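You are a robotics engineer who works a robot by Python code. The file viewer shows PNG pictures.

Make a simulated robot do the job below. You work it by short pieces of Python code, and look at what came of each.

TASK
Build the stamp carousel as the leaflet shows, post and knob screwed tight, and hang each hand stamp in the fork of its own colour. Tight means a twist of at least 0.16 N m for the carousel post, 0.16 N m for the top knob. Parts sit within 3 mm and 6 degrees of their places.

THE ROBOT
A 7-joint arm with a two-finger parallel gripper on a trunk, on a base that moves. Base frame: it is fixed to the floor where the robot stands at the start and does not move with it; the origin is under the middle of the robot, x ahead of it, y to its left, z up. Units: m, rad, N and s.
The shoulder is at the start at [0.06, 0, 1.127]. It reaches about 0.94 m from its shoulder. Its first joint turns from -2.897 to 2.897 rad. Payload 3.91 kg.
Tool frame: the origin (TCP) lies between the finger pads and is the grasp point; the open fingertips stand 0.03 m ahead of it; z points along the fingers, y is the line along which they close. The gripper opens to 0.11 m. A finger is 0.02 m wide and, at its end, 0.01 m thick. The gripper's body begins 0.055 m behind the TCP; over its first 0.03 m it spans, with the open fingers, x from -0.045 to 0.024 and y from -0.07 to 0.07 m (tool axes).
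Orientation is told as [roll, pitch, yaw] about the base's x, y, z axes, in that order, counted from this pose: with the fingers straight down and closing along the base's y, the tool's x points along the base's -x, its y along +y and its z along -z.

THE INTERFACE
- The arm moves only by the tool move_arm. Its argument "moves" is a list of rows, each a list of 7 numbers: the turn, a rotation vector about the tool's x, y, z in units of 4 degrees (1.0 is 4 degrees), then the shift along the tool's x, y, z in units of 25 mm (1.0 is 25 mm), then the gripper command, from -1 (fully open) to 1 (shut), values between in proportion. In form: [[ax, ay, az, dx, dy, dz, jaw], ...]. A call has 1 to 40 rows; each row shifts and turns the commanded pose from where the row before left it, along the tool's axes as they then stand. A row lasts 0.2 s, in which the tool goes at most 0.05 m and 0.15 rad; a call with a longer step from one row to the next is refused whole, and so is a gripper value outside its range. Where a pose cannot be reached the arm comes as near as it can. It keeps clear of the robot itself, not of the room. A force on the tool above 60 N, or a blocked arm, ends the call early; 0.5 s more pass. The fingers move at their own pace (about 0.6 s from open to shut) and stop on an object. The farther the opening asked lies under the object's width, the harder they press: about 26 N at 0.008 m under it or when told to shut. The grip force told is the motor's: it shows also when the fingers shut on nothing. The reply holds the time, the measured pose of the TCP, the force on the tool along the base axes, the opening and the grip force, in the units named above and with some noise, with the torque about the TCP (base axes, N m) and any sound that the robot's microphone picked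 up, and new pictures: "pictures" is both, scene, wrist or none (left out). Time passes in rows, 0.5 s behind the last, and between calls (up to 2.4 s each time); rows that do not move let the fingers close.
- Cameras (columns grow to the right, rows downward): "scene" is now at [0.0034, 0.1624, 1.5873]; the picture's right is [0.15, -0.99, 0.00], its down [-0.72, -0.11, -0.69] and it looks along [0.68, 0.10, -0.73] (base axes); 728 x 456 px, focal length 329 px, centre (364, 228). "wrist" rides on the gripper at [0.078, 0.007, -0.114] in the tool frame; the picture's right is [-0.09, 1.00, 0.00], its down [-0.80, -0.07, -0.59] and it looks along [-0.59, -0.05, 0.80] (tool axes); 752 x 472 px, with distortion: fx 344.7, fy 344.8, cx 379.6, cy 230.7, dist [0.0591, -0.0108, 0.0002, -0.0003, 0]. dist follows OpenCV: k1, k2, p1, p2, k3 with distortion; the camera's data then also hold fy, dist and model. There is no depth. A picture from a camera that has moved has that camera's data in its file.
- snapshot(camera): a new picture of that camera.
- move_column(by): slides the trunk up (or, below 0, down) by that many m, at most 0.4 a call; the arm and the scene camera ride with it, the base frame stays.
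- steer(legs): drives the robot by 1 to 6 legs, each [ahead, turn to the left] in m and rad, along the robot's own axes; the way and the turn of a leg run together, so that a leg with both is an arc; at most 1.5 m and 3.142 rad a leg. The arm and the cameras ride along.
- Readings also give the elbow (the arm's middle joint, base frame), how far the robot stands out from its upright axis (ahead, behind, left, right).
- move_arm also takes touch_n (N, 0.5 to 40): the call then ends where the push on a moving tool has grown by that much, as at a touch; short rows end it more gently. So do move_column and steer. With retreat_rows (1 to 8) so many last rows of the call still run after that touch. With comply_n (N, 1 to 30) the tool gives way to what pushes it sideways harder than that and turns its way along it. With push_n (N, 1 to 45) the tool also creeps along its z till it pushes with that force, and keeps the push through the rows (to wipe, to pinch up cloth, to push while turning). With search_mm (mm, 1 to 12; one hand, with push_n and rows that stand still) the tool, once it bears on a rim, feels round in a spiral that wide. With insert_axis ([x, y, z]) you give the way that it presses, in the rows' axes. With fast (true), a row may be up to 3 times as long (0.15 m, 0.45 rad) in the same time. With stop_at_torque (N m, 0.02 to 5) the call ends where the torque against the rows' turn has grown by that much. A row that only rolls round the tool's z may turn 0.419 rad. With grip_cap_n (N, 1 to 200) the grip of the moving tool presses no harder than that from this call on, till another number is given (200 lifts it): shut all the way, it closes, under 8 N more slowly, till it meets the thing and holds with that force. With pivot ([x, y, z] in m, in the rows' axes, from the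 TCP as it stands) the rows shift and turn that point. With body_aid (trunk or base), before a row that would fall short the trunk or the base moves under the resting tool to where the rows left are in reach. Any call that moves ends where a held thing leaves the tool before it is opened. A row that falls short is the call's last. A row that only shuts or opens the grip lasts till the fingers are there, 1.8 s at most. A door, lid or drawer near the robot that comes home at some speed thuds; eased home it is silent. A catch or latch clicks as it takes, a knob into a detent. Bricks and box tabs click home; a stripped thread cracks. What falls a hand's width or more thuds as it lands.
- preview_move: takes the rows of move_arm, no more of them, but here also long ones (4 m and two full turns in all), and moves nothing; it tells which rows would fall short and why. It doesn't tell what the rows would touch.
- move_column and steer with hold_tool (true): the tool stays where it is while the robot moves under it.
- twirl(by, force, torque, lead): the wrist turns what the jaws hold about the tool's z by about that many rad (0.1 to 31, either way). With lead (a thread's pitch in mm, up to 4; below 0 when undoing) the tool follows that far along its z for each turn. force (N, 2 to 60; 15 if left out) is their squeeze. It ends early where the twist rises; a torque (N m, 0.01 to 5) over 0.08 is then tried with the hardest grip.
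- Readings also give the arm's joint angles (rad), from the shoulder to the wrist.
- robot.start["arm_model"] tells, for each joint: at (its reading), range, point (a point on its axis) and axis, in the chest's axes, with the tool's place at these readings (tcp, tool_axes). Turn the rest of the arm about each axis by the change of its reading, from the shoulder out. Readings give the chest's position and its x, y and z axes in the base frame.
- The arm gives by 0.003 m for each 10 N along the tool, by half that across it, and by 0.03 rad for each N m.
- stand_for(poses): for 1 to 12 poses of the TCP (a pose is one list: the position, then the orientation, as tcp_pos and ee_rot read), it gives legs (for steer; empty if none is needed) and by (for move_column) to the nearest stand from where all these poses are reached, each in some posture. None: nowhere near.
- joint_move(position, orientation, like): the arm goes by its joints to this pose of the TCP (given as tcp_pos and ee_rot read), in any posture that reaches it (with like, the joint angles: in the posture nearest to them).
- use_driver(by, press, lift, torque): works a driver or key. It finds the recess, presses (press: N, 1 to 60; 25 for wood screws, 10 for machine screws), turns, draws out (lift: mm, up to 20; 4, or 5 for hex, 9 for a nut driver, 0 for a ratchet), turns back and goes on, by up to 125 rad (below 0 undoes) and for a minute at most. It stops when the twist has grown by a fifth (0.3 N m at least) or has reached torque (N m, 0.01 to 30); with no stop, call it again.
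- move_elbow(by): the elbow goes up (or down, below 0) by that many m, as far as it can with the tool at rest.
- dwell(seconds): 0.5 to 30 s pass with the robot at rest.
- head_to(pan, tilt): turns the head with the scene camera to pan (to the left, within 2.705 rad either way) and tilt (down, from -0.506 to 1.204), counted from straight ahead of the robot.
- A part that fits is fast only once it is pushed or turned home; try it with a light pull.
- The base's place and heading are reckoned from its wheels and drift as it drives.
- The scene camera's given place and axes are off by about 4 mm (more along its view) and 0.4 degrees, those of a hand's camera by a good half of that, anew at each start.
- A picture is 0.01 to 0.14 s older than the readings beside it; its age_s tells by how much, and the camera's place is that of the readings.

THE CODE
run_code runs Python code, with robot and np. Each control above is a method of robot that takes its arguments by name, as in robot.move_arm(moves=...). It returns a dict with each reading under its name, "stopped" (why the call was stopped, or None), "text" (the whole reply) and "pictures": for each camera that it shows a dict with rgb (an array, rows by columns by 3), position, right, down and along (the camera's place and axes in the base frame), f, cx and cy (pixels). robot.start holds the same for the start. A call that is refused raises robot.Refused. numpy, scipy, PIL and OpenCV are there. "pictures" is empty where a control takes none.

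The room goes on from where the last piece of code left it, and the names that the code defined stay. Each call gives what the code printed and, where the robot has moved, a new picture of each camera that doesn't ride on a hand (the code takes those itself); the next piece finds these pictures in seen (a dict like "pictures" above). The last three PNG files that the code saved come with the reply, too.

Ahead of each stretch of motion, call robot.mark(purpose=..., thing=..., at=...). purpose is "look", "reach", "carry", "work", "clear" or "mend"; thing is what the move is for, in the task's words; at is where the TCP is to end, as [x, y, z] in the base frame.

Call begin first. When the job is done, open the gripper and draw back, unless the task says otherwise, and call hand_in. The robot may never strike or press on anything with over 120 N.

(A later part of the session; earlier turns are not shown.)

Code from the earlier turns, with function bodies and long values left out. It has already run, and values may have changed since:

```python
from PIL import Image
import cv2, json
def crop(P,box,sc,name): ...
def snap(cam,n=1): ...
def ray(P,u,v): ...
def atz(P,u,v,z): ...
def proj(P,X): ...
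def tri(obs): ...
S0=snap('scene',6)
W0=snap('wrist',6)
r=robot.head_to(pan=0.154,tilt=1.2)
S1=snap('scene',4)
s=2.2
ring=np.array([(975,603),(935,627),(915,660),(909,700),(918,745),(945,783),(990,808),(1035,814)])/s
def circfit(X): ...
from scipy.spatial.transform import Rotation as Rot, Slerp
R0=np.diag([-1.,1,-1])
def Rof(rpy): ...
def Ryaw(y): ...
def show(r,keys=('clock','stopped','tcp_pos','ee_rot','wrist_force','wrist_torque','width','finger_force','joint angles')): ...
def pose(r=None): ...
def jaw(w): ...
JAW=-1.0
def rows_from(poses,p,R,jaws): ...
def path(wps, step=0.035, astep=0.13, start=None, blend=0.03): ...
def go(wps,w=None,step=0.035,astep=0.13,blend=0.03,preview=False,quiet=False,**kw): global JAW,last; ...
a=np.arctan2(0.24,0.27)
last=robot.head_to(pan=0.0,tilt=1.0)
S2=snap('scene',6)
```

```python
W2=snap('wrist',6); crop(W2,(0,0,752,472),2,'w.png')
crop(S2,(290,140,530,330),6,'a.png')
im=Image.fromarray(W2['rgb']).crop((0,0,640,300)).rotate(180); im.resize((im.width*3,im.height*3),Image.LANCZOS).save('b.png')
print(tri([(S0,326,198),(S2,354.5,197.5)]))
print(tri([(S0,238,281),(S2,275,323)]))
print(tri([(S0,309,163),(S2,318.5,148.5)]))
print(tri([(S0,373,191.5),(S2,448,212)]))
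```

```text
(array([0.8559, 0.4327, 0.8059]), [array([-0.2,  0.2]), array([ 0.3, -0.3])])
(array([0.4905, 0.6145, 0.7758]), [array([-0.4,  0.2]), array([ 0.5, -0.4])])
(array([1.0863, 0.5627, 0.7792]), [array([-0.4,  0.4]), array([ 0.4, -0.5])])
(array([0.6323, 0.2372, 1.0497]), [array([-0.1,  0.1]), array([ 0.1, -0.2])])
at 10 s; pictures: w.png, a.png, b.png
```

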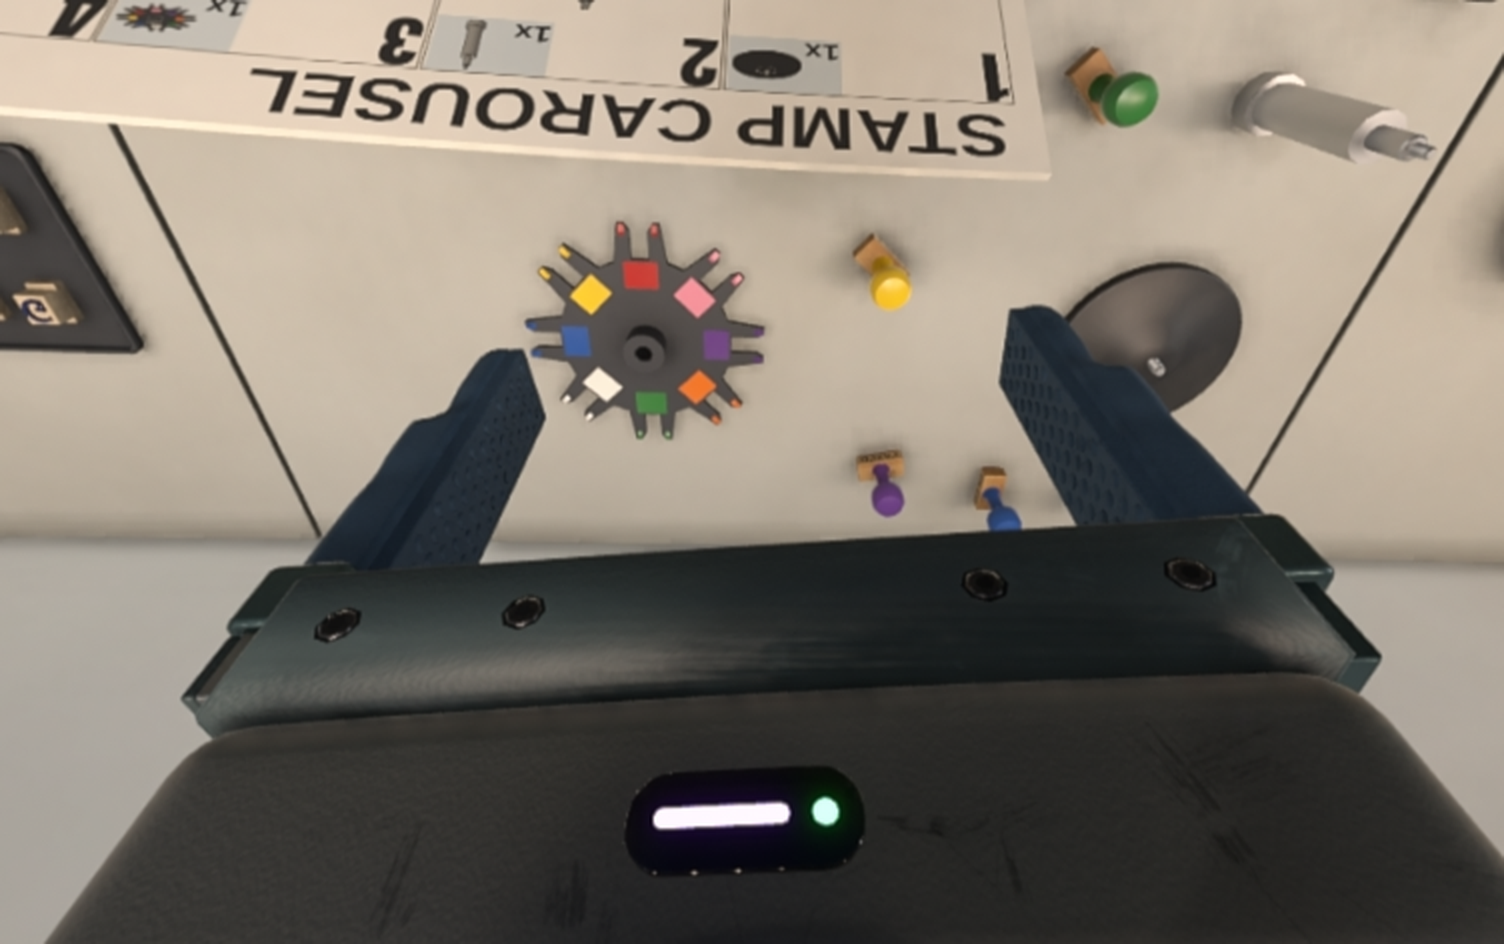

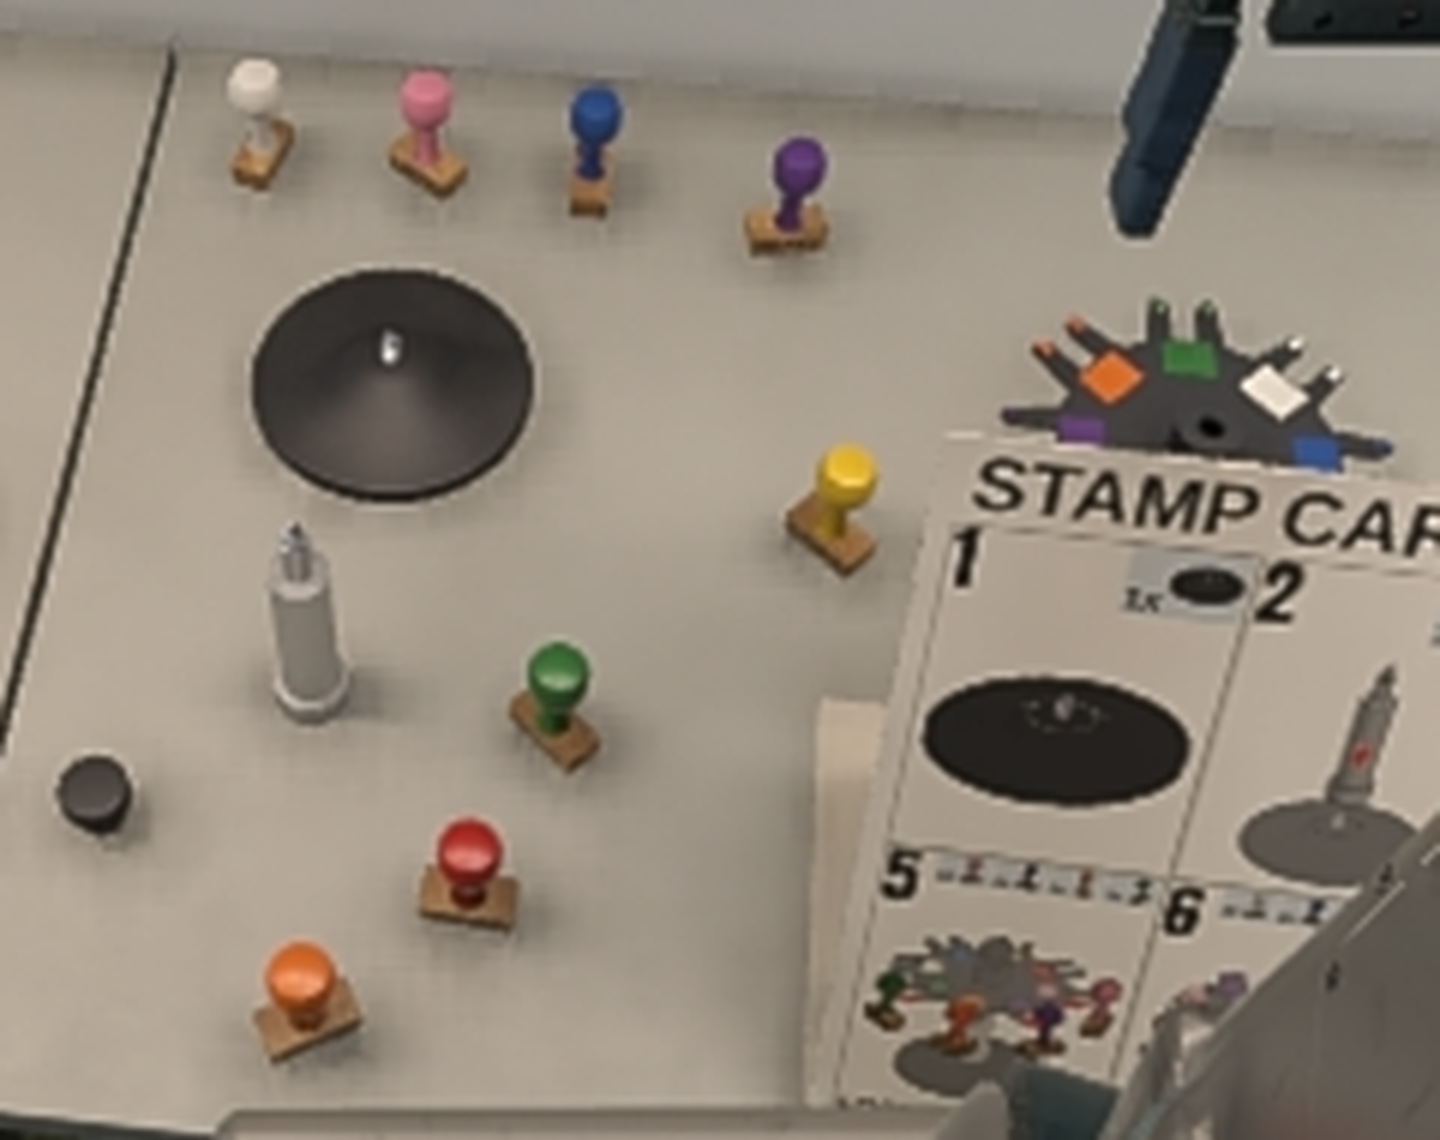

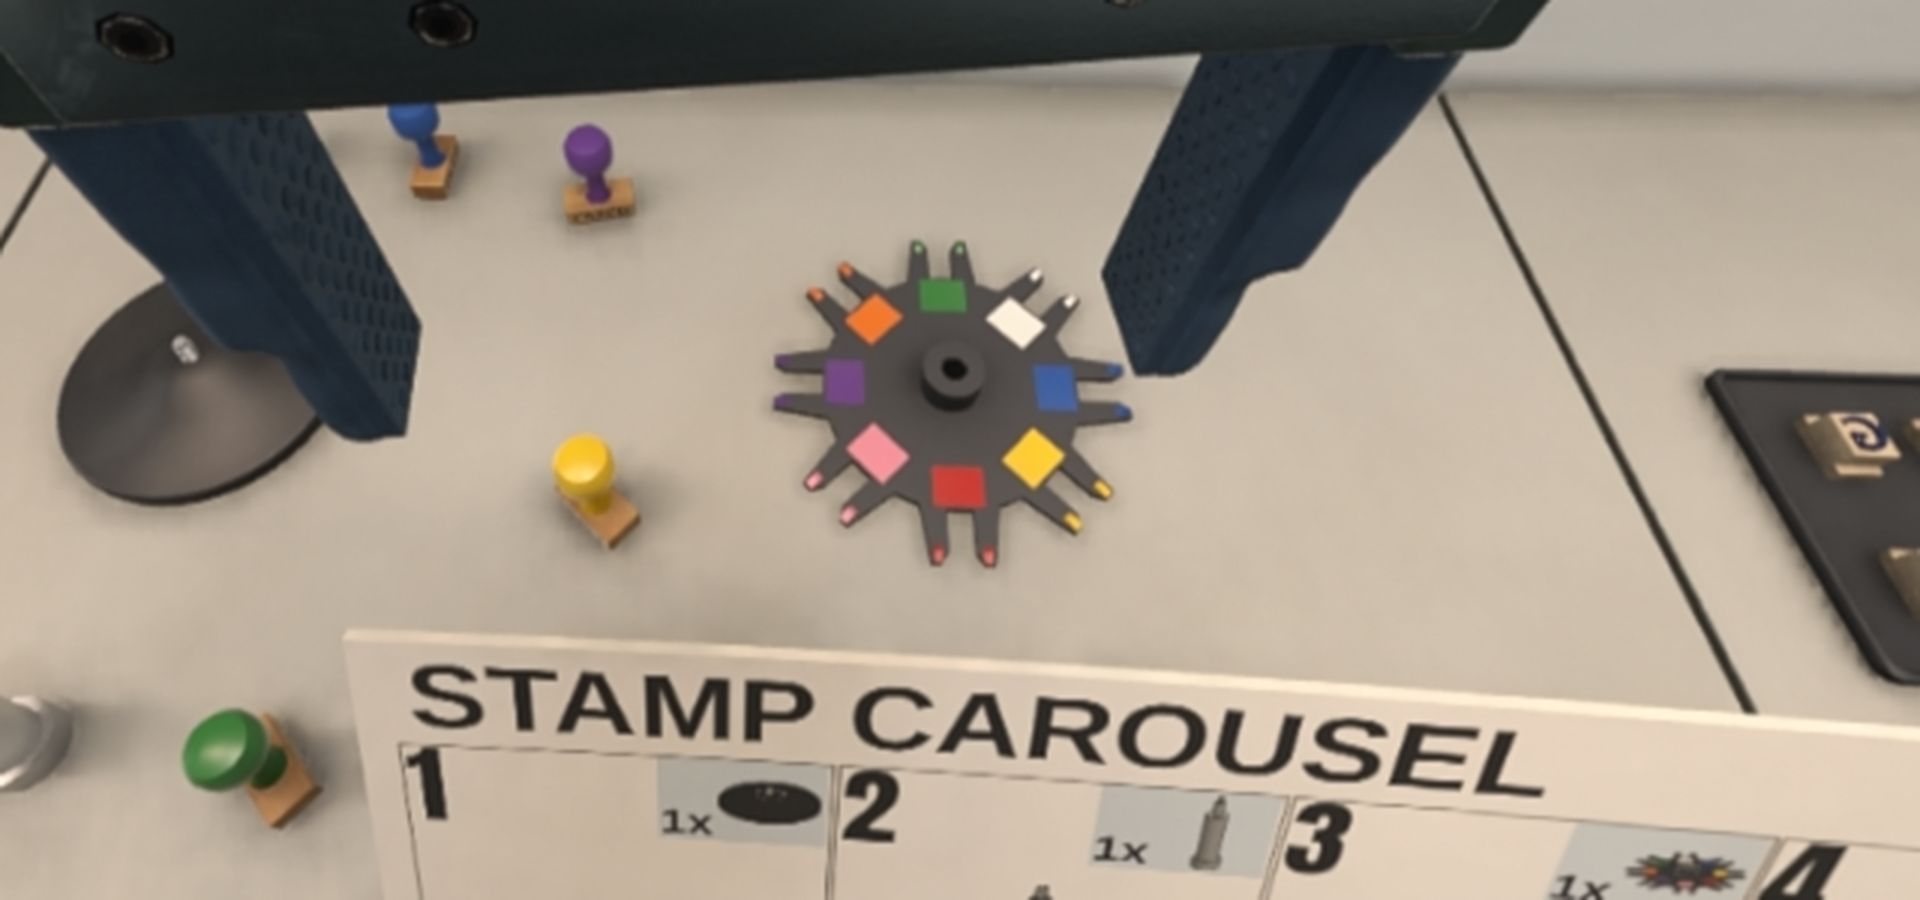

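```python
s2=lambda x,y:(S2,290+x/6,140+y/6); w2=lambda x,y:(W2,x/2,y/2); s0=lambda x,y:(S0,250+x/6,150+y/6)
for n,o in {'posttip':[s2(295,527),w2(1432,151),s0(296,345)],'postsh':[s2(300,573),w2(1378,136),s0(306,398)],'postfoot':[s2(311,692),w2(1262,102),s0(331,533)],
 'stud':[s2(390,345),w2(1157,366),s0(456,287)],'green':[s2(558,675),w2(1130,98),s0(513,515)],'yellow':[s2(846,475),w2(890,288)],'purple':[s2(800,165),w2(887,499),s0(817,184)],'hole':[s2(1211,427),w2(644,353)],
 'orangepatch':[s2(1111,377),w2(697,387)],'whitepatch':[s2(1274,392),w2(603,384)],'white':[s2(255,86),s0(393,92)],'pink':[s2(427,97),s0(528,112)],'blue':[s2(596,114),s0(661,135)],'red':[s2(470,852),s0(404,628)],'orange':[s2(301,977),s0(241,700)],'knob':[s2(95,790),s0(131,573)]}.items():
    print(n,tri(o)[0],tri(o[:2]))
def mosaic(items,name,cols=3,sz=500):
    ims=[]
    for P,(u,v),h in items:
        u0,v0=int(round(u-h)),int(round(v-h)); sc=sz/(2*h)
        im=np.array(Image.fromarray(P['rgb']).crop((u0,v0,u0+2*h,v0+2*h)).resize((sz,sz),Image.BICUBIC))
        cv2.putText(im,f'{u0},{v0} x{sc:.2f}',(4,16),0,0.5,(255,0,0),1); ims.append(im)
    while len(ims)%cols: ims.append(np.zeros_like(ims[0]))
    Image.fromarray(np.vstack([np.hstack(ims[i:i+cols]) for i in range(0,len(ims),cols)])).save(name)
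mosaic([(W2,(667,60),60),(W2,(237,22),25),(W2,(578,183),25),(W2,(440,242),25),(W2,(322,172),25),(W2,(320,125),25)],'a.png',sz=600)
```

```text
posttip [0.6696 0.458  0.926 ] (array([0.67  , 0.4596, 0.9224]), [array([0.4, 1.1]), array([1.2, 2.7])])
postsh [0.6701 0.4584 0.8901] (array([0.6705, 0.4597, 0.8871]), [array([0.4, 1. ]), array([1.1, 2.5])])
postfoot [0.6707 0.4596 0.787 ] (array([0.6712, 0.4611, 0.7833]), [array([0.4, 0.9]), array([0.9, 1.9])])
stud [0.8404 0.4285 0.8194] (array([0.8421, 0.4303, 0.8153]), [array([0.4, 1.5]), array([1. , 2.8])])
green [0.6495 0.3513 0.8441] (array([0.6498, 0.3524, 0.8415]), [array([0.6, 1.1]), array([1.4, 2.5])])
yellow [0.7494 0.223  0.8464] (array([0.7494, 0.223 , 0.8464]), [array([0.7, 1.3]), array([1.6, 2.6])])
purple [0.9364 0.2278 0.8444] (array([0.9397, 0.2284, 0.8391]), [array([0.2, 1.7]), array([0.8, 2.9])])
hole [0.7905 0.0488 0.8322] (array([0.7905, 0.0488, 0.8322]), [array([0.7, 0.8]), array([1.5, 1.4])])
orangepatch [0.8375 0.0796 0.806 ] (array([0.8375, 0.0796, 0.806 ]), [array([0.7, 1. ]), array([1.4, 1.8])])
whitepatch [0.8192 0.0105 0.822 ] (array([0.8192, 0.0105, 0.822 ]), [array([0.6, 0.6]), array([1.3, 1.1])])
white [1.0008 0.5055 0.836 ] (array([1.0008, 0.5055, 0.836 ]), [array([ 0.2, -0.2]), array([-0.2,  0.2])])
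pink [0.9957 0.4163 0.8344] (array([0.9957, 0.4163, 0.8344]), [array([ 0.1, -0.2]), array([-0.1,  0.1])])
blue [0.9846 0.3292 0.8349] (array([0.9846, 0.3292, 0.8349]), [array([ 0.1, -0.1]), array([-0.1,  0.1])])
red [0.5747 0.3892 0.8383] (array([0.5747, 0.3892, 0.8383]), [array([ 0.4, -0.4]), array([-0.3,  0.3])])
orange [0.5216 0.4542 0.8378] (array([0.5216, 0.4542, 0.8378]), [array([ 0.3, -0.3]), array([-0.3,  0.2])])
knob [0.6157 0.5496 0.8028] (array([0.6157, 0.5496, 0.8028]), [array([ 0.4, -0.4]), array([-0.4,  0.2])])
at 10 s; pictures: a.png
```

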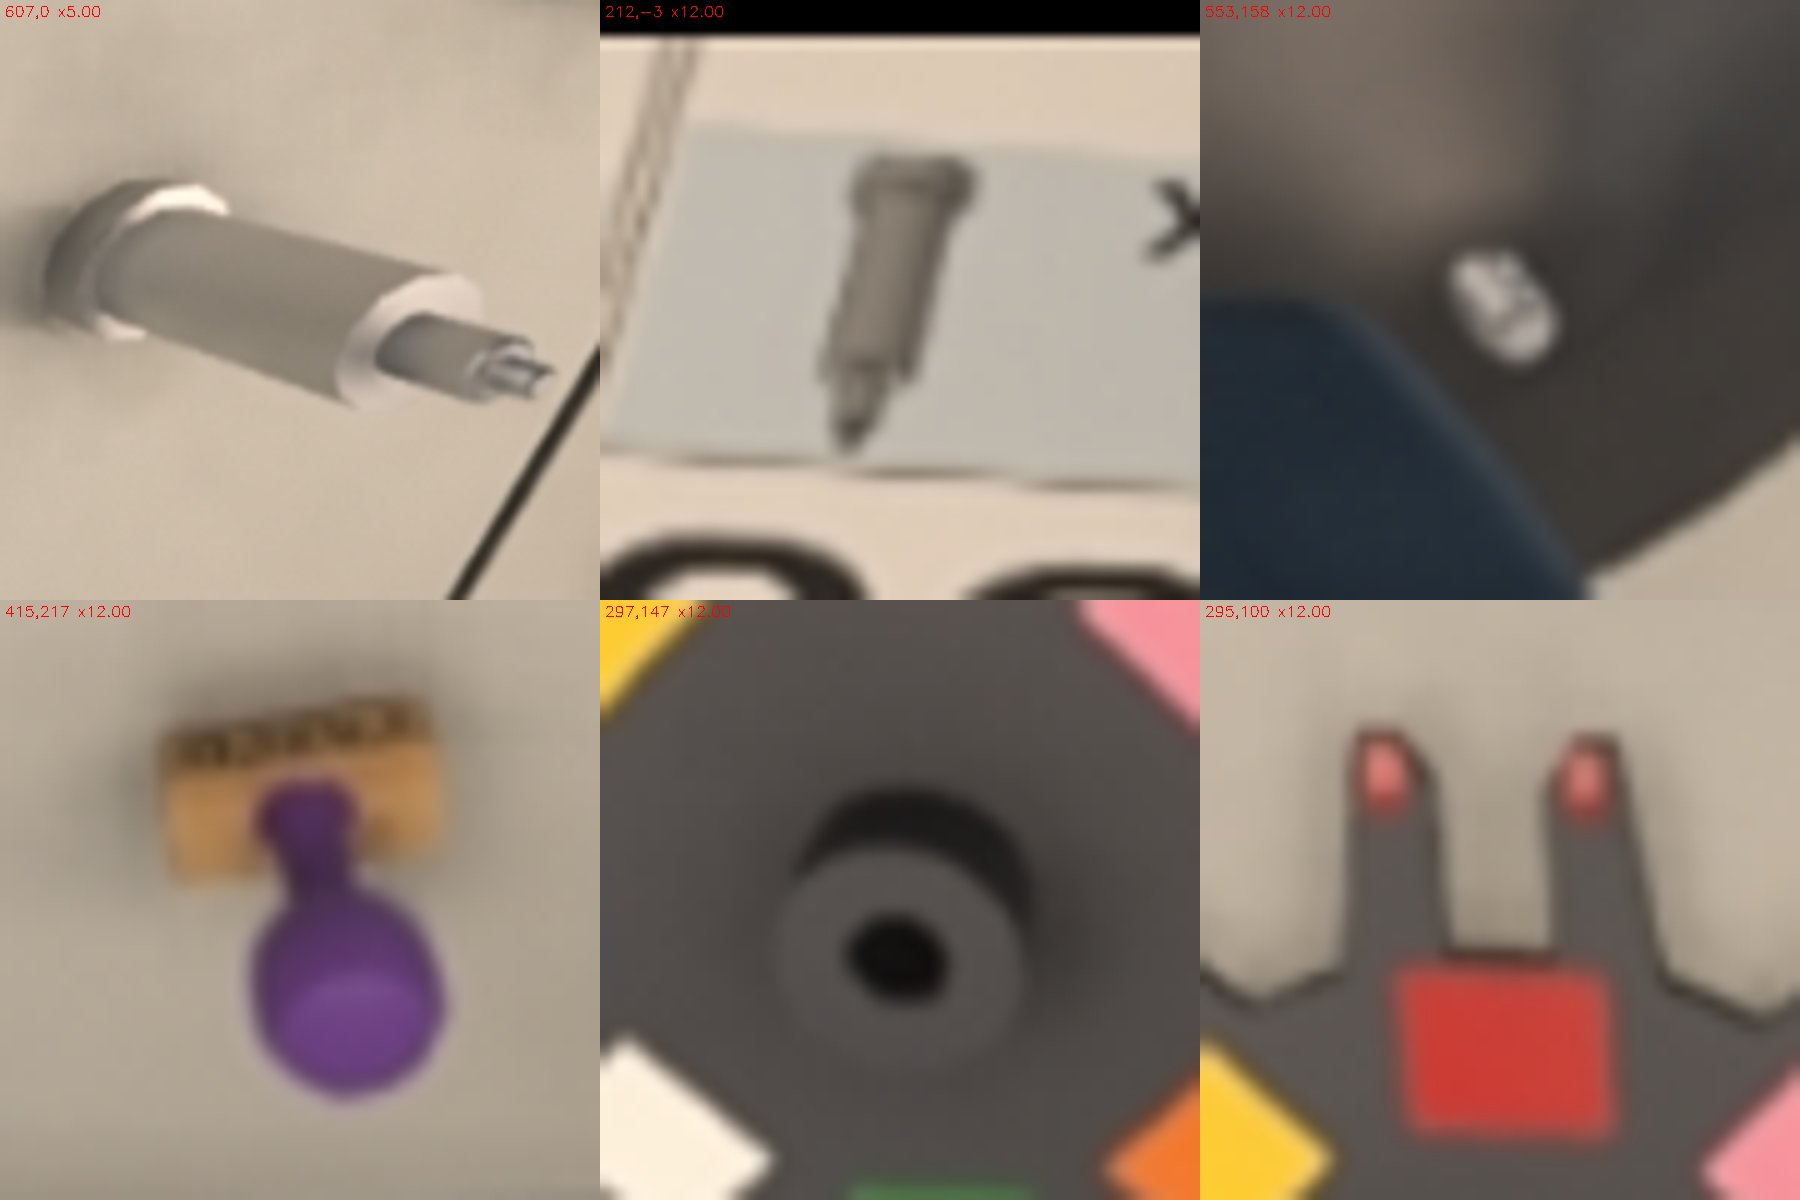

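```python
robot.mark(purpose='reach',thing='carousel post',at=[0.67,0.459,0.885])
go([([0.655,0.37,1.15],Ryaw(0)),([0.668,0.455,1.05],Ryaw(0))],w=0.08,step=0.045,blend=0.05)
W3=snap('wrist',6); crop(W3,(0,0,752,472),2.4,'w.png'); S3=snap('scene',4)
```

```text
{'clock': 12.6, 'stopped': None, 'tcp_pos': [0.6676, 0.4551, 1.0503], 'ee_rot': [0.0, 0.001, -0.004], 'wrist_force': [-0.5, 0.1, -0.3], 'wrist_torque': [0.02, -0.01, -0.03], 'width': 0.0799, 'finger_force': 0.1, 'joint angles': [-0.164, 0.283, 0.419, 2.126, -0.162, 0.764, 0.705]}
["joints allow a turn about the tool's z of: [2.443, -4.538]"]
at 13 s; pictures: scene, w.png
```

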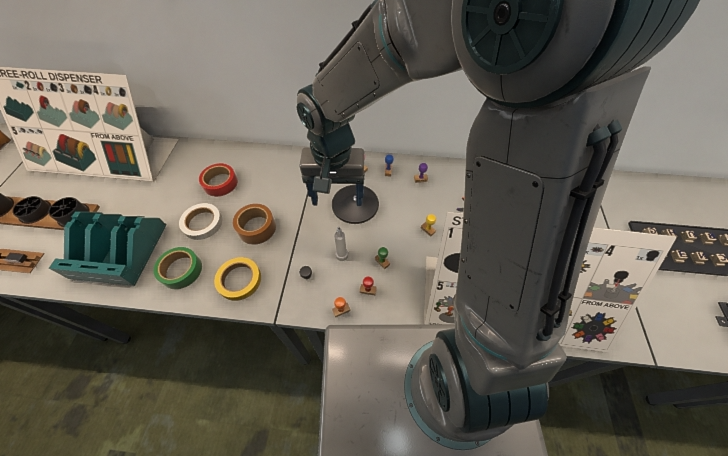

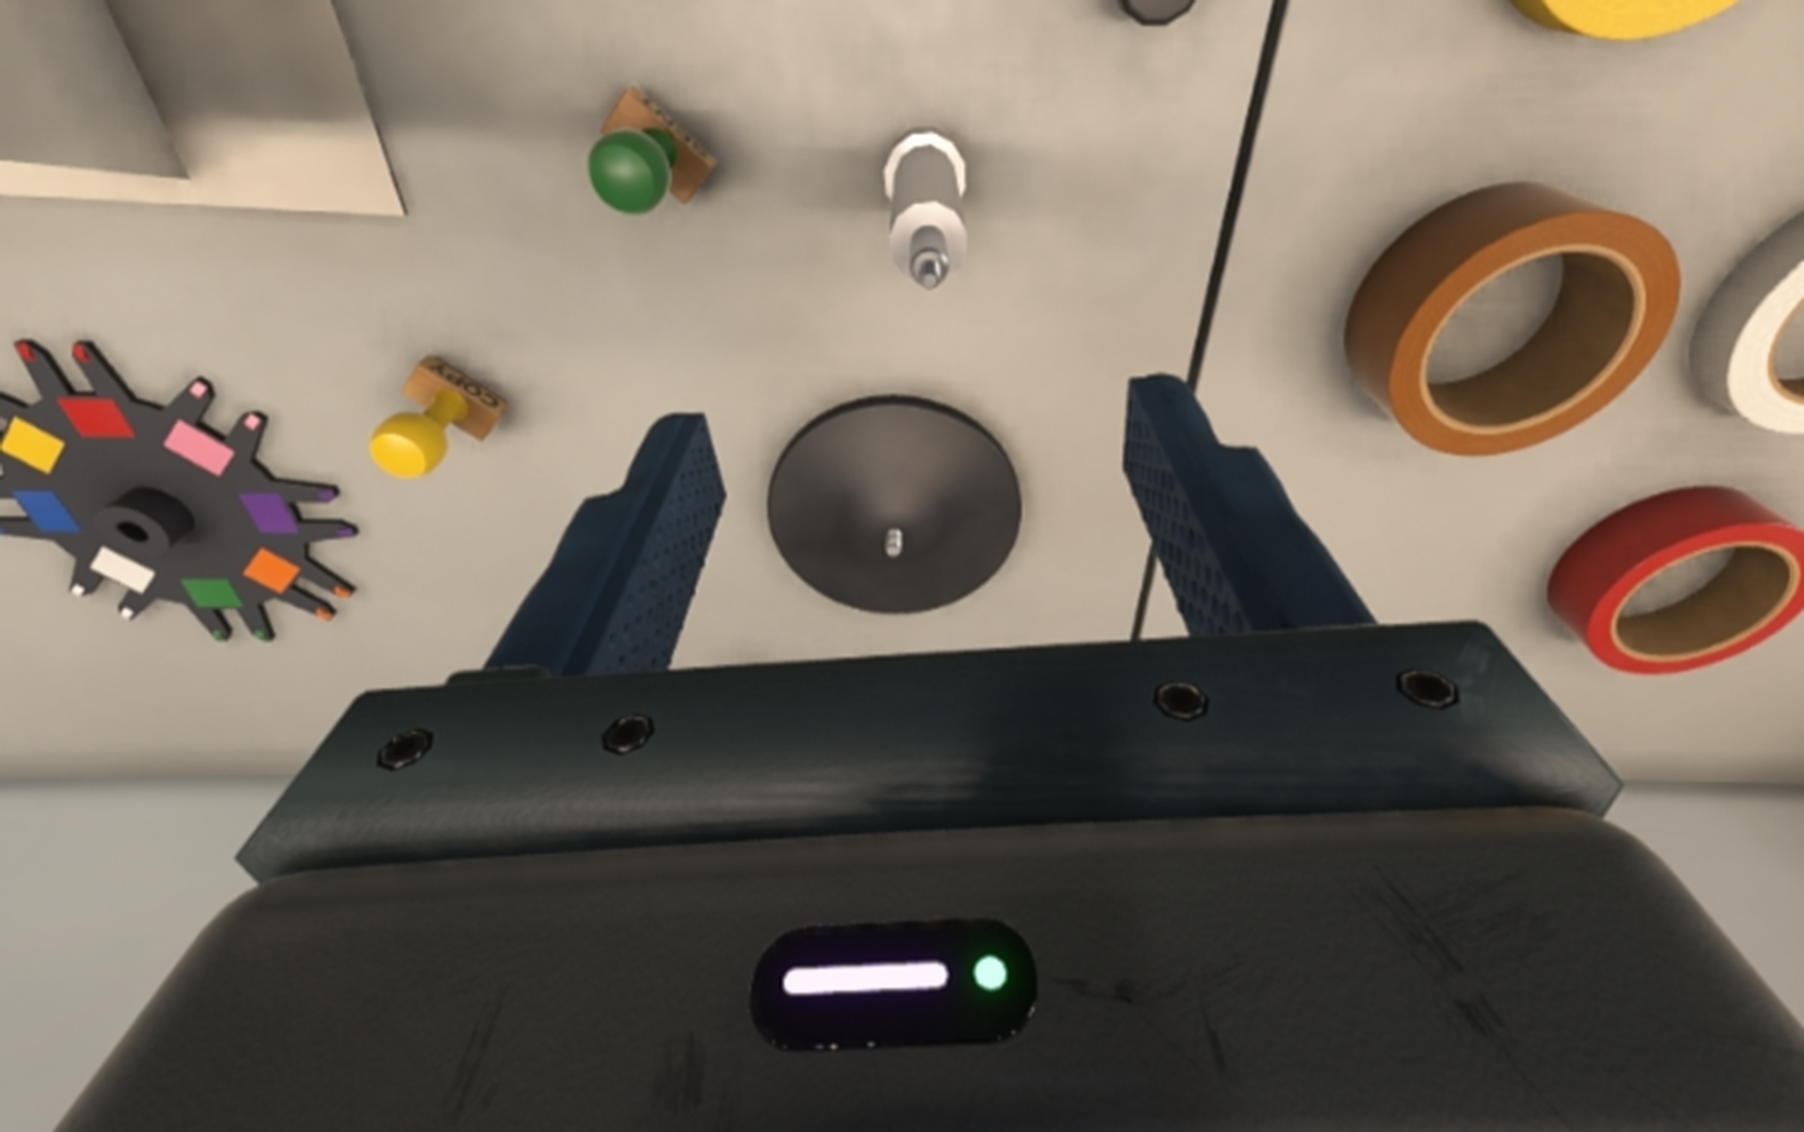

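```python
def camR(P): return np.c_[P['right'],P['down'],P['along']]
cs=[]
for P,p,e in [(W0,[0.3718,-0.1072,1.0502],[0,-0.001,0]),(W2,[0.6388,0.1419,1.1702],[-0.001,0,0.016]),(W3,last['tcp_pos'],last['ee_rot'])]:
    R=Rof(e); cs.append((R.T@(P['position']-p),R.T@camR(P))); print(cs[-1][0],Rot.from_matrix(cs[-1][1]).as_rotvec())
tC=np.mean([c[0] for c in cs],0); RC=Rot.from_matrix([c[1] for c in cs]).mean().as_matrix()
PT=dict(W3); PT.update(position=tC,right=RC[:,0],down=RC[:,1],along=RC[:,2])
for wd in (0.11,0.08): print(proj(PT,[[sx*0.01,sy*wd/2,0.03] for sy in(-1,1) for sx in (1,-1)]))
mosaic([(W3,(386,88),40),(W3,(372,222),20),(S3,(600,290),60),(W3,(290,190),30),(W3,(478,175),30),(W3,(60,215),30)],'a.png',sz=600)
mosaic([(W2,(260,195),30),(W2,(510,175),30)],'b.png',sz=600,cols=2)
```

```text
[ 0.0768  0.0046 -0.1137] [-0.4806 -0.5258  1.5976]
[ 0.079   0.007  -0.1128] [-0.4819 -0.5255  1.5986]
[ 0.077   0.0067 -0.1132] [-0.4831 -0.5266  1.5953]
[[259.026  172.2117]
 [271.3003 209.0626]
 [504.1938 152.1161]
 [498.6427 191.7857]]
[[291.6605 169.7523]
 [301.5896 206.8421]
 [469.3498 155.1976]
 [466.4277 194.3187]]
at 13 s; pictures: a.png, b.png
```

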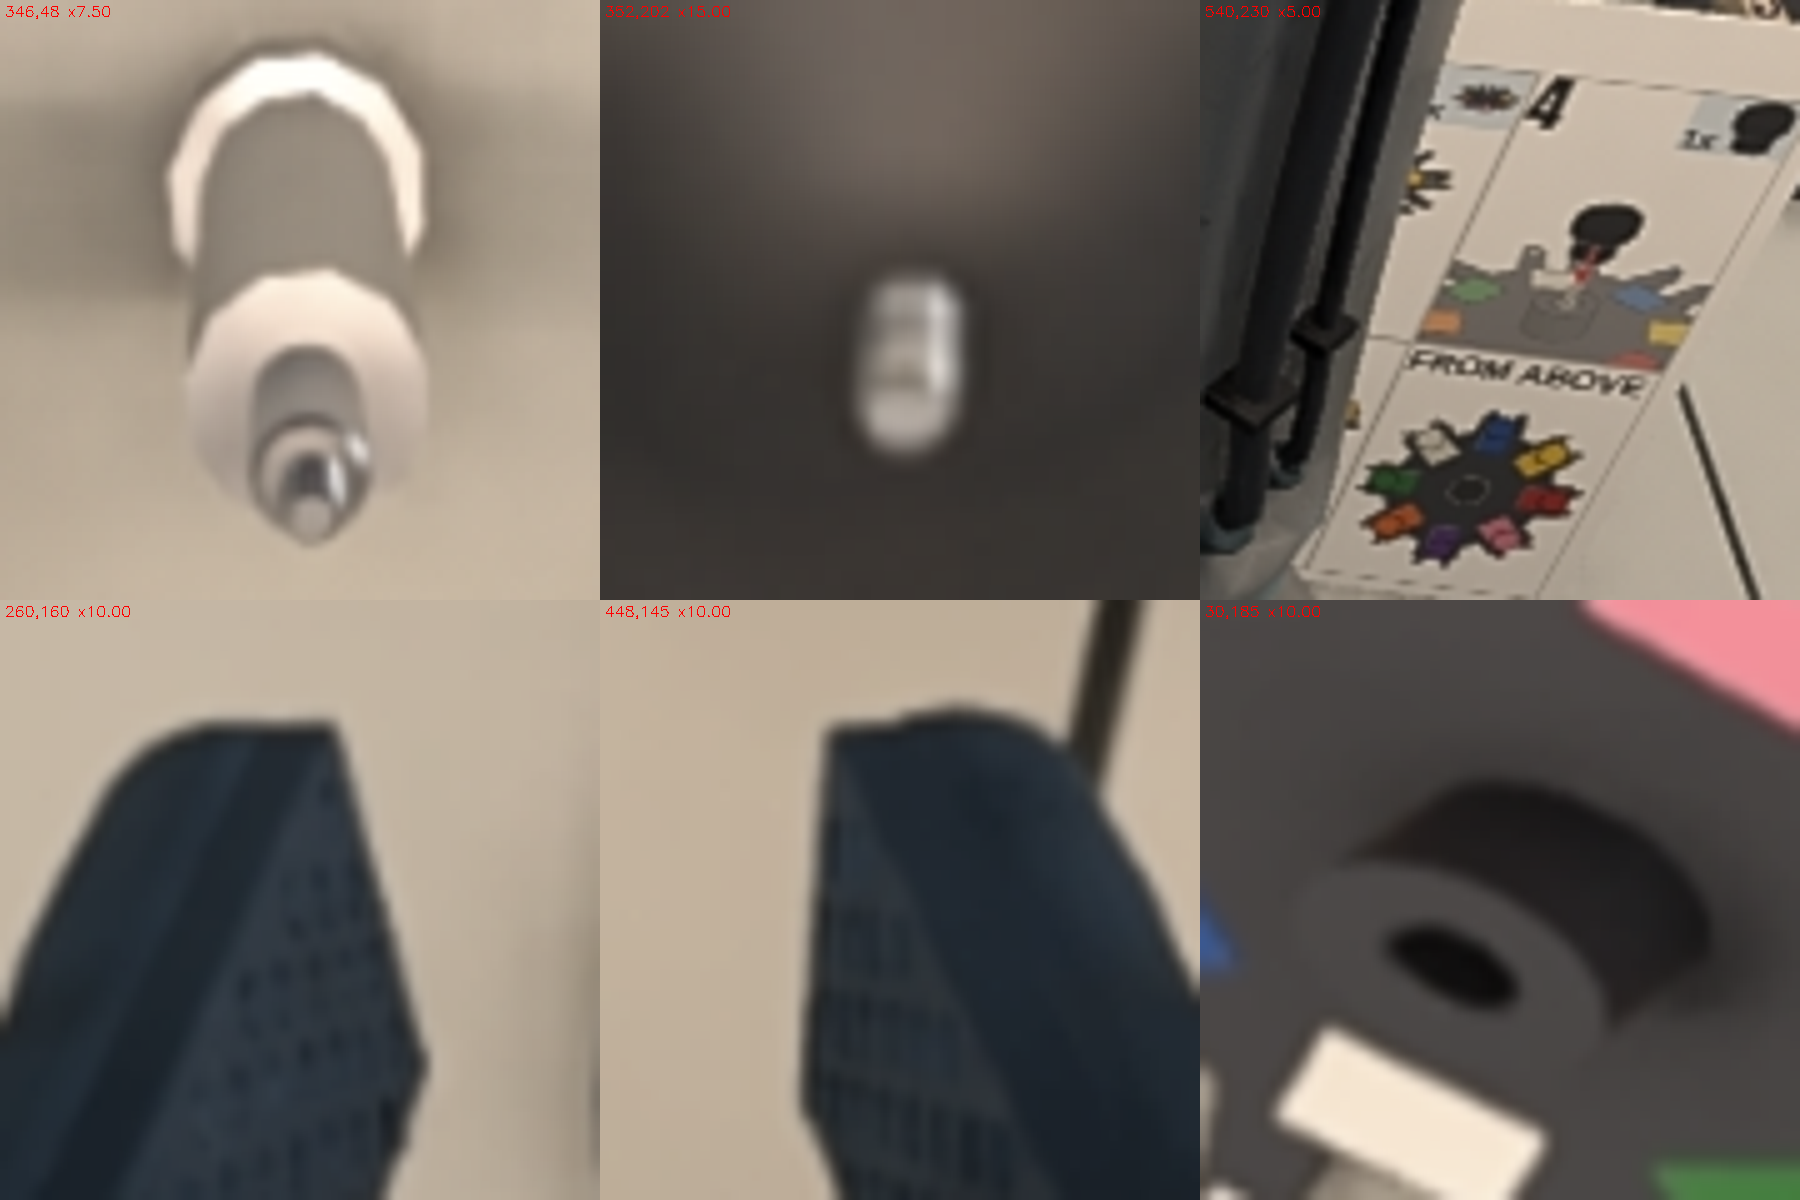

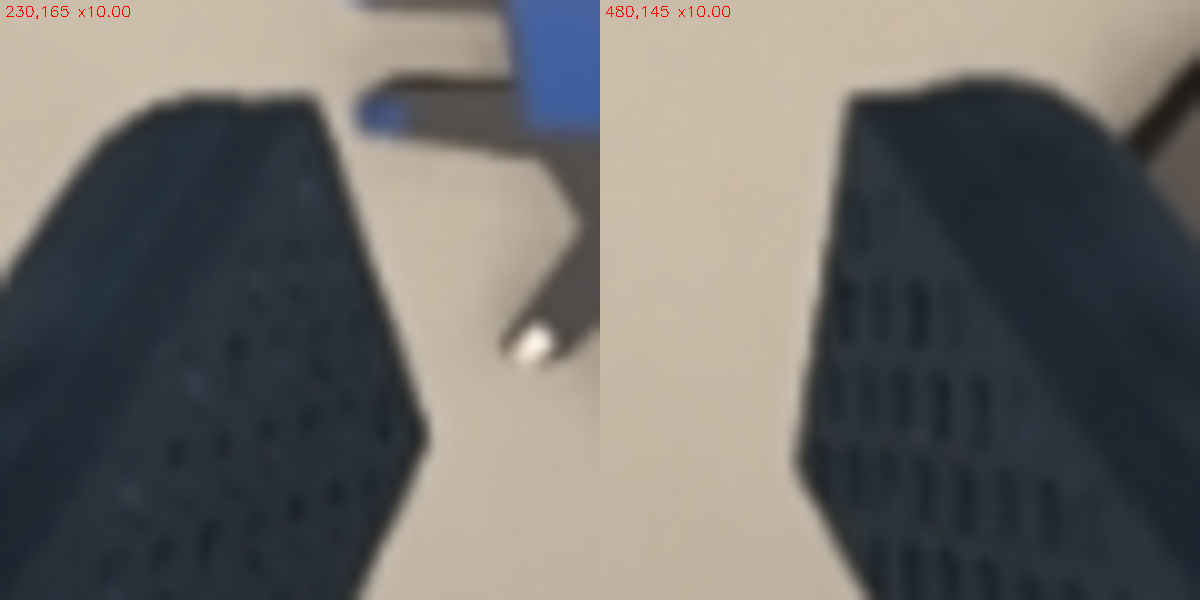

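```python
for i in range(3):
    q=robot.snapshot(camera='wrist'); print(q['pictures']['wrist']['position'],q['pictures']['wrist']['along'],q['text'][:100])
def blob(P,u,v,tol=40,h=30,ret=False):
    im=cv2.GaussianBlur(P['rgb'],(3,3),0.6).astype(float); c=im[int(v),int(u)]
    m=(np.linalg.norm(im-c,axis=2)<tol).astype(np.uint8); box=np.zeros_like(m); box[max(0,int(v)-h):int(v)+h,max(0,int(u)-h):int(u)+h]=1
    n,l=cv2.connectedComponents(m*box); yy,xx=np.nonzero(l==l[int(v),int(u)]); return (P,xx.mean()+.5,yy.mean()+.5)
w3=lambda x,y:(W3,x/2.4,y/2.4)
patch={}
for n,a,b in [('red',(640,275),(95,417)),('pink',(694,297),(199,447)),('purple',(717,345),(268,512)),('orange',(697,387),(271,570)),('green',(651,402),(211,593)),('white',(603,384),(122,570)),('blue',(576,341),(46,510)),('yellow',(590,294),(32,445))]:
    t=tri([blob(*w2(*a),tol=30 if n in('purple','green','blue') else 60),blob(*w3(*b),tol=30 if n in('purple','green','blue') else 60)]); patch[n]=t[0]; print(n,t)
print(np.mean(list(patch.values()),0))
print('hole',tri([(W2,297+297/12,147+358/12),(W3,30+25.3,185+36.7)]))
print('tip',tri([(W2,607+546/5,375/5),(W3,346+311/7.5,48+519/7.5)]))
print('sh',tri([(W2,607+409/5,342/5),(W3,346+307/7.5,48+393/7.5)]))
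print('stud top',tri([(W2,553+325/12,158+333/12),(W3,352+305/15,202+418/15)]))
print('green',tri([w2(1130,98),w3(629,170)]),'yellow',tri([w2(890,288),w3(408,445)]))
print('seam',tri([w2(1247,495),w3(1135,638)]))
```

```text
[0.5907 0.4621 1.1636] [ 0.5922 -0.0537 -0.804 ] taken
[0.5907 0.4621 1.1636] [ 0.5922 -0.0537 -0.804 ] taken
[0.5907 0.4621 1.1636] [ 0.5922 -0.0537 -0.804 ] taken
red (array([0.7514, 0.0447, 0.7809]), [array([0.2, 1.1]), array([-0.6, -1.4])])
pink (array([0.7717, 0.0821, 0.7808]), [array([0.1, 1. ]), array([-0.4, -1.2])])
purple (array([0.8128, 0.0947, 0.7808]), [array([0.1, 0.9]), array([-0.3, -1.1])])
orange (array([0.8506, 0.0747, 0.7806]), [array([0.1, 0.8]), array([-0.3, -1. ])])
green (array([0.8633, 0.0334, 0.7804]), [array([0.2, 0.9]), array([-0.3, -1.1])])
white (array([ 0.8427, -0.004 ,  0.7805]), [array([0.2, 0.9]), array([-0.4, -1.1])])
blue (array([ 0.8017, -0.0162,  0.7807]), [array([0.2, 0.9]), array([-0.4, -1.1])])
yellow (array([0.7641, 0.0037, 0.7806]), [array([0.2, 1. ]), array([-0.5, -1.2])])
[0.8073 0.0391 0.7807]
hole (array([0.8073, 0.039 , 0.7987]), [array([0.2, 1. ]), array([-0.4, -1.3])])
tip (array([0.6699, 0.4603, 0.9196]), [array([-0.4,  2.2]), array([-0.3, -2.9])])
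sh (array([0.6701, 0.4606, 0.8834]), [array([-0.1,  0.8]), array([-0.1, -1. ])])
stud top (array([0.8418, 0.43  , 0.818 ]), [array([0.2, 0.7]), array([-0.2, -0.9])])
green (array([0.6499, 0.3537, 0.8341]), [array([-0.2,  1.2]), array([-0.3, -1.6])]) yellow (array([0.7526, 0.2231, 0.8331]), [array([0.1, 1. ]), array([-0.3, -1.2])])
seam (array([1.0125, 0.585 , 0.7401]), [array([-2.2, -9.1]), array([ 2. , 10.6])])
at 13 s; pictures: none, as the robot has not moved
```

```python
def withpose(P,p,R,t=None,Rc=None):
    t=tC if t is None else t; Rc=RC if Rc is None else Rc
    Q=dict(P); M=R@Rc; Q.update(position=np.array(p)+R@t,right=M[:,0],down=M[:,1],along=M[:,2]); return Q
tC=np.array([0.078,0.007,-0.114])
A=withpose(W2,[0.6388,0.1419,1.1702],Rof([-0.001,0,0.016])); B=withpose(W3,*pose())
print('hole',tri([(A,297+297/12,147+358/12),(B,30+25.3,185+36.7)]))
print('sh',tri([(A,607+409/5,342/5),(B,346+307/7.5,48+393/7.5)]))
print('stud top',tri([(A,553+325/12,158+333/12),(B,352+305/15,202+418/15)]))
PT=dict(W3); PT.update(position=tC,right=RC[:,0],down=RC[:,1],along=RC[:,2])
for wd in (0.11,0.08): print(proj(PT,[[sx*0.0094,sy*wd/2,0.03] for sy in(-1,1) for sx in (1,-1)]))
print(RC.T); print(last['text']); print(robot.start['pictures']['wrist']['position'],W2['position'],S2['position'],S3['position'],S2['along'],S3['along'])
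for u,v in [(355,204),(306,272),(340,303),(368,282)]: print(blob(S2,u,v,60)[1:],blob(S3,u,v,60)[1:])
```

```text
hole (array([0.8069, 0.0389, 0.7997]), [array([-0. , -0.1]), array([0. , 0.1])])
sh (array([0.67  , 0.4609, 0.8837]), [array([ 0.1, -0.3]), array([0. , 0.4])])
stud top (array([0.8419, 0.4301, 0.8182]), [array([0., 0.]), array([-0., -0.])])
[[258.1638 173.5515]
 [269.7264 207.9982]
 [501.2588 153.7039]
 [496.2649 190.7519]]
[[290.5445 171.1158]
 [299.9256 205.7833]
 [466.7416 156.7401]
 [464.1849 193.282 ]]
[[-0.0881  0.9961 -0.0003]
 [-0.801  -0.071  -0.5944]
 [-0.5921 -0.0522  0.8042]]
clock: 12.6
tcp_pos: [0.6676, 0.4551, 1.0503]
ee_rot: [0.0, 0.001, -0.004]
wrist_force: [-0.5, 0.1, -0.3]
wrist_torque: [0.02, -0.01, -0.03]
width: 0.0799
finger_force: 0.1
joint angles: [-0.164, 0.283, 0.419, 2.126, -0.162, 0.764, 0.705]
elbow: [0.4582, 0.2848, 1.4788]
joints allow a turn about the tool's z of: [2.443, -4.538]
trunk travel left (down, up): [-0.572, 0.038]
robot x, y, heading: [0.2621, 0.2449, 0.018]
stands out: [0.466, 0.256, 0.262, 0.258]
chest position: [0.2647, 0.2442, 1.1261]
chest axes: [[0.9999, 0.0161, 0.0001], [-0.0161, 0.9999, 0.0], [-0.0001, 0.0, 1.0]]
head pan, tilt: [0.002, 1.0]
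[ 0.2949 -0.1026  1.1638] [0.5597 0.1477 1.283 ] [0.256  0.395  1.5732] [0.2559 0.395  1.5732] [ 0.5401  0.0094 -0.8416] [ 0.5402  0.0092 -0.8415]
(np.float64(355.7529488859764), np.float64(210.2300131061599)) (np.float64(353.35197740112994), np.float64(206.70790960451978))
(np.float64(306.42753623188406), np.float64(272.9130434782609)) (np.float64(306.0338345864662), np.float64(272.68045112781954))
(np.float64(338.7238805970149), np.float64(301.64925373134326)) (np.float64(338.88235294117646), np.float64(301.6617647058824))
(np.float64(367.7857142857143), np.float64(282.8333333333333)) (np.float64(368.10869565217394), np.float64(282.8478260869565))
at 13 s; pictures: none, as the robot has not moved
```

```python
from scipy.optimize import least_squares
tC0=np.array([0.078,0.007,-0.114]); RC0=RC.copy()
W2['pose']=(np.array([0.6388,0.1419,1.1702]),Rof([-0.001,0,0.016])); W3['pose']=pose()
VIEWS={'W2':W2,'W3':W3}; OBS=[]
for n,a,b in [('red',(640,275),(95,417)),('pink',(694,297),(199,447)),('purple',(717,345),(268,512)),('orange',(697,387),(271,570)),('green',(651,402),(211,593)),('white',(603,384),(122,570)),('blue',(576,341),(46,510)),('yellow',(590,294),(32,445))]:
    t=30 if n in('purple','green','blue') else 60
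    OBS+=[('W2','p_'+n,*blob(*w2(*a),tol=t)[1:]),('W3','p_'+n,*blob(*w3(*b),tol=t)[1:])]
OBS+=[('W2','hole',297+297/12,147+358/12),('W3','hole',55.3,221.7),('W2','sh',607+409/5,342/5),('W3','sh',346+307/7.5,48+393/7.5),('W2','stud',553+325/12,158+333/12),('W3','stud',352+305/15,202+418/15)]
FING=[(0.11,[(261.7,174.3),(273.0,208.7),(504.7,154.2),(499.6,191.5)]),(0.08,[(293.5,172.0),(302.9,206.6),(470.6,157.3),(467.9,194.3)])]
def BA(verbose=True):
    global tC,RC,LM
    names=sorted({o[1] for o in OBS if sum(p[1]==o[1] for p in OBS)>1}); vs=sorted({o[0] for o in OBS}); ob=[o for o in OBS if o[1] in names]
    X0=[tri([(withpose(VIEWS[o[0]],*VIEWS[o[0]]['pose']),o[2],o[3]) for o in ob if o[1]==n])[0] for n in names]
    def f(x):
        t=tC0+x[:3]; Rc=Rot.from_rotvec(x[3:6]).as_matrix()@RC0; hw=0.0094+x[6]; dz=x[7]
        dv=x[8:8+6*len(vs)].reshape(-1,6); X=x[8+6*len(vs):].reshape(-1,3)
        Ps={v:withpose(VIEWS[v],VIEWS[v]['pose'][0]+d[:3],Rot.from_rotvec(d[3:]).as_matrix()@VIEWS[v]['pose'][1],t,Rc) for v,d in zip(vs,dv)}
        r=[(proj(Ps[o[0]],X[names.index(o[1])])[0]-o[2:4])/0.4 for o in ob]
        PT=withpose(W3,np.zeros(3),np.eye(3),t,Rc)
        for wd,uv in FING: r.append((proj(PT,[[sx*hw,sy*wd/2,0.03+dz] for sy in(-1,1) for sx in (1,-1)])-uv).ravel()/0.4)
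        r+=[x[:3]/0.002,x[3:6]/0.004,[x[6]/0.001,x[7]/0.0005],(dv[:,:3]/0.0003).ravel(),(dv[:,3:]/0.0007).ravel()]
        return np.concatenate(r)
    s=least_squares(f,np.r_[np.zeros(8+6*len(vs)),np.ravel(X0)],x_scale=0.001)
    x=s.x; tC=tC0+x[:3]; RC=Rot.from_rotvec(x[3:6]).as_matrix()@RC0; LM=dict(zip(names,x[8+6*len(vs):].reshape(-1,3)))
    sd=np.sqrt(np.diag(np.linalg.inv(s.jac.T@s.jac)))
    for v in VIEWS.values(): v.update(withpose(v,*v['pose']))
    if verbose:
        print('cal',x[:8]*1000,'sd',sd[:8]*1000,'rms px',np.sqrt(np.mean(s.fun[:2*len(ob)]**2))*0.4)
        print({k:np.round(v,4).tolist() for k,v in LM.items()}); print([(o[:2],np.round(e*0.4,1).tolist()) for o,e in zip(ob,s.fun[:2*len(ob)].reshape(-1,2)) if abs(e).max()>2])
BA()
def wsnap(name,n=5):
    P=snap('wrist',n); P['given']=(P['position'].copy(),camR(P)); P['pose']=pose(); P.update(withpose(P,*P['pose'])); VIEWS[name]=P; return P
go([([*LM['sh'][:2],0.925],Ryaw(0))],w=0.055)
W4=wsnap('W4'); crop(W4,(0,0,752,472),2,'w.png')
mosaic([(W4,proj(W4,LM['sh'])[0],75)],'a.png',cols=1,sz=1050); print(W4['given'][0]-W4['position'])
```

```text
cal [ 0.0737 -1.5053  0.2145  0.1838  1.8029  0.0527  0.0356 -0.0136] sd [0.4755 0.5577 0.5686 2.8496 3.1684 1.7137 0.0753 0.4854] rms px 0.0642017674018677
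{'hole': [0.806, 0.0374, 0.7991], 'p_blue': [0.8003, -0.0178, 0.7813], 'p_green': [0.8619, 0.0318, 0.7808], 'p_orange': [0.8493, 0.073, 0.7809], 'p_pink': [0.7705, 0.0804, 0.781], 'p_purple': [0.8115, 0.093, 0.781], 'p_red': [0.7502, 0.0429, 0.7812], 'p_white': [0.8413, -0.0056, 0.7809], 'p_yellow': [0.7628, 0.0021, 0.781], 'sh': [0.6693, 0.4593, 0.8832], 'stud': [0.8411, 0.4285, 0.8176]}
[]
{'clock': 14.0, 'stopped': None, 'tcp_pos': [0.6695, 0.4586, 0.9239], 'ee_rot': [0.0, 0.002, 0.005], 'wrist_force': [0.0, 0.8, 0.2], 'wrist_torque': [0.01, 0.01, -0.02], 'width': 0.0551, 'finger_force': 0.1, 'joint angles': [-0.3, 0.559, 0.278, 2.176, -0.337, 0.449, 0.855]}
["joints allow a turn about the tool's z of: [3.491, -4.538]"]
[ 0.0006  0.0017 -0.0006]
at 14 s; pictures: scene, w.png, a.png
```

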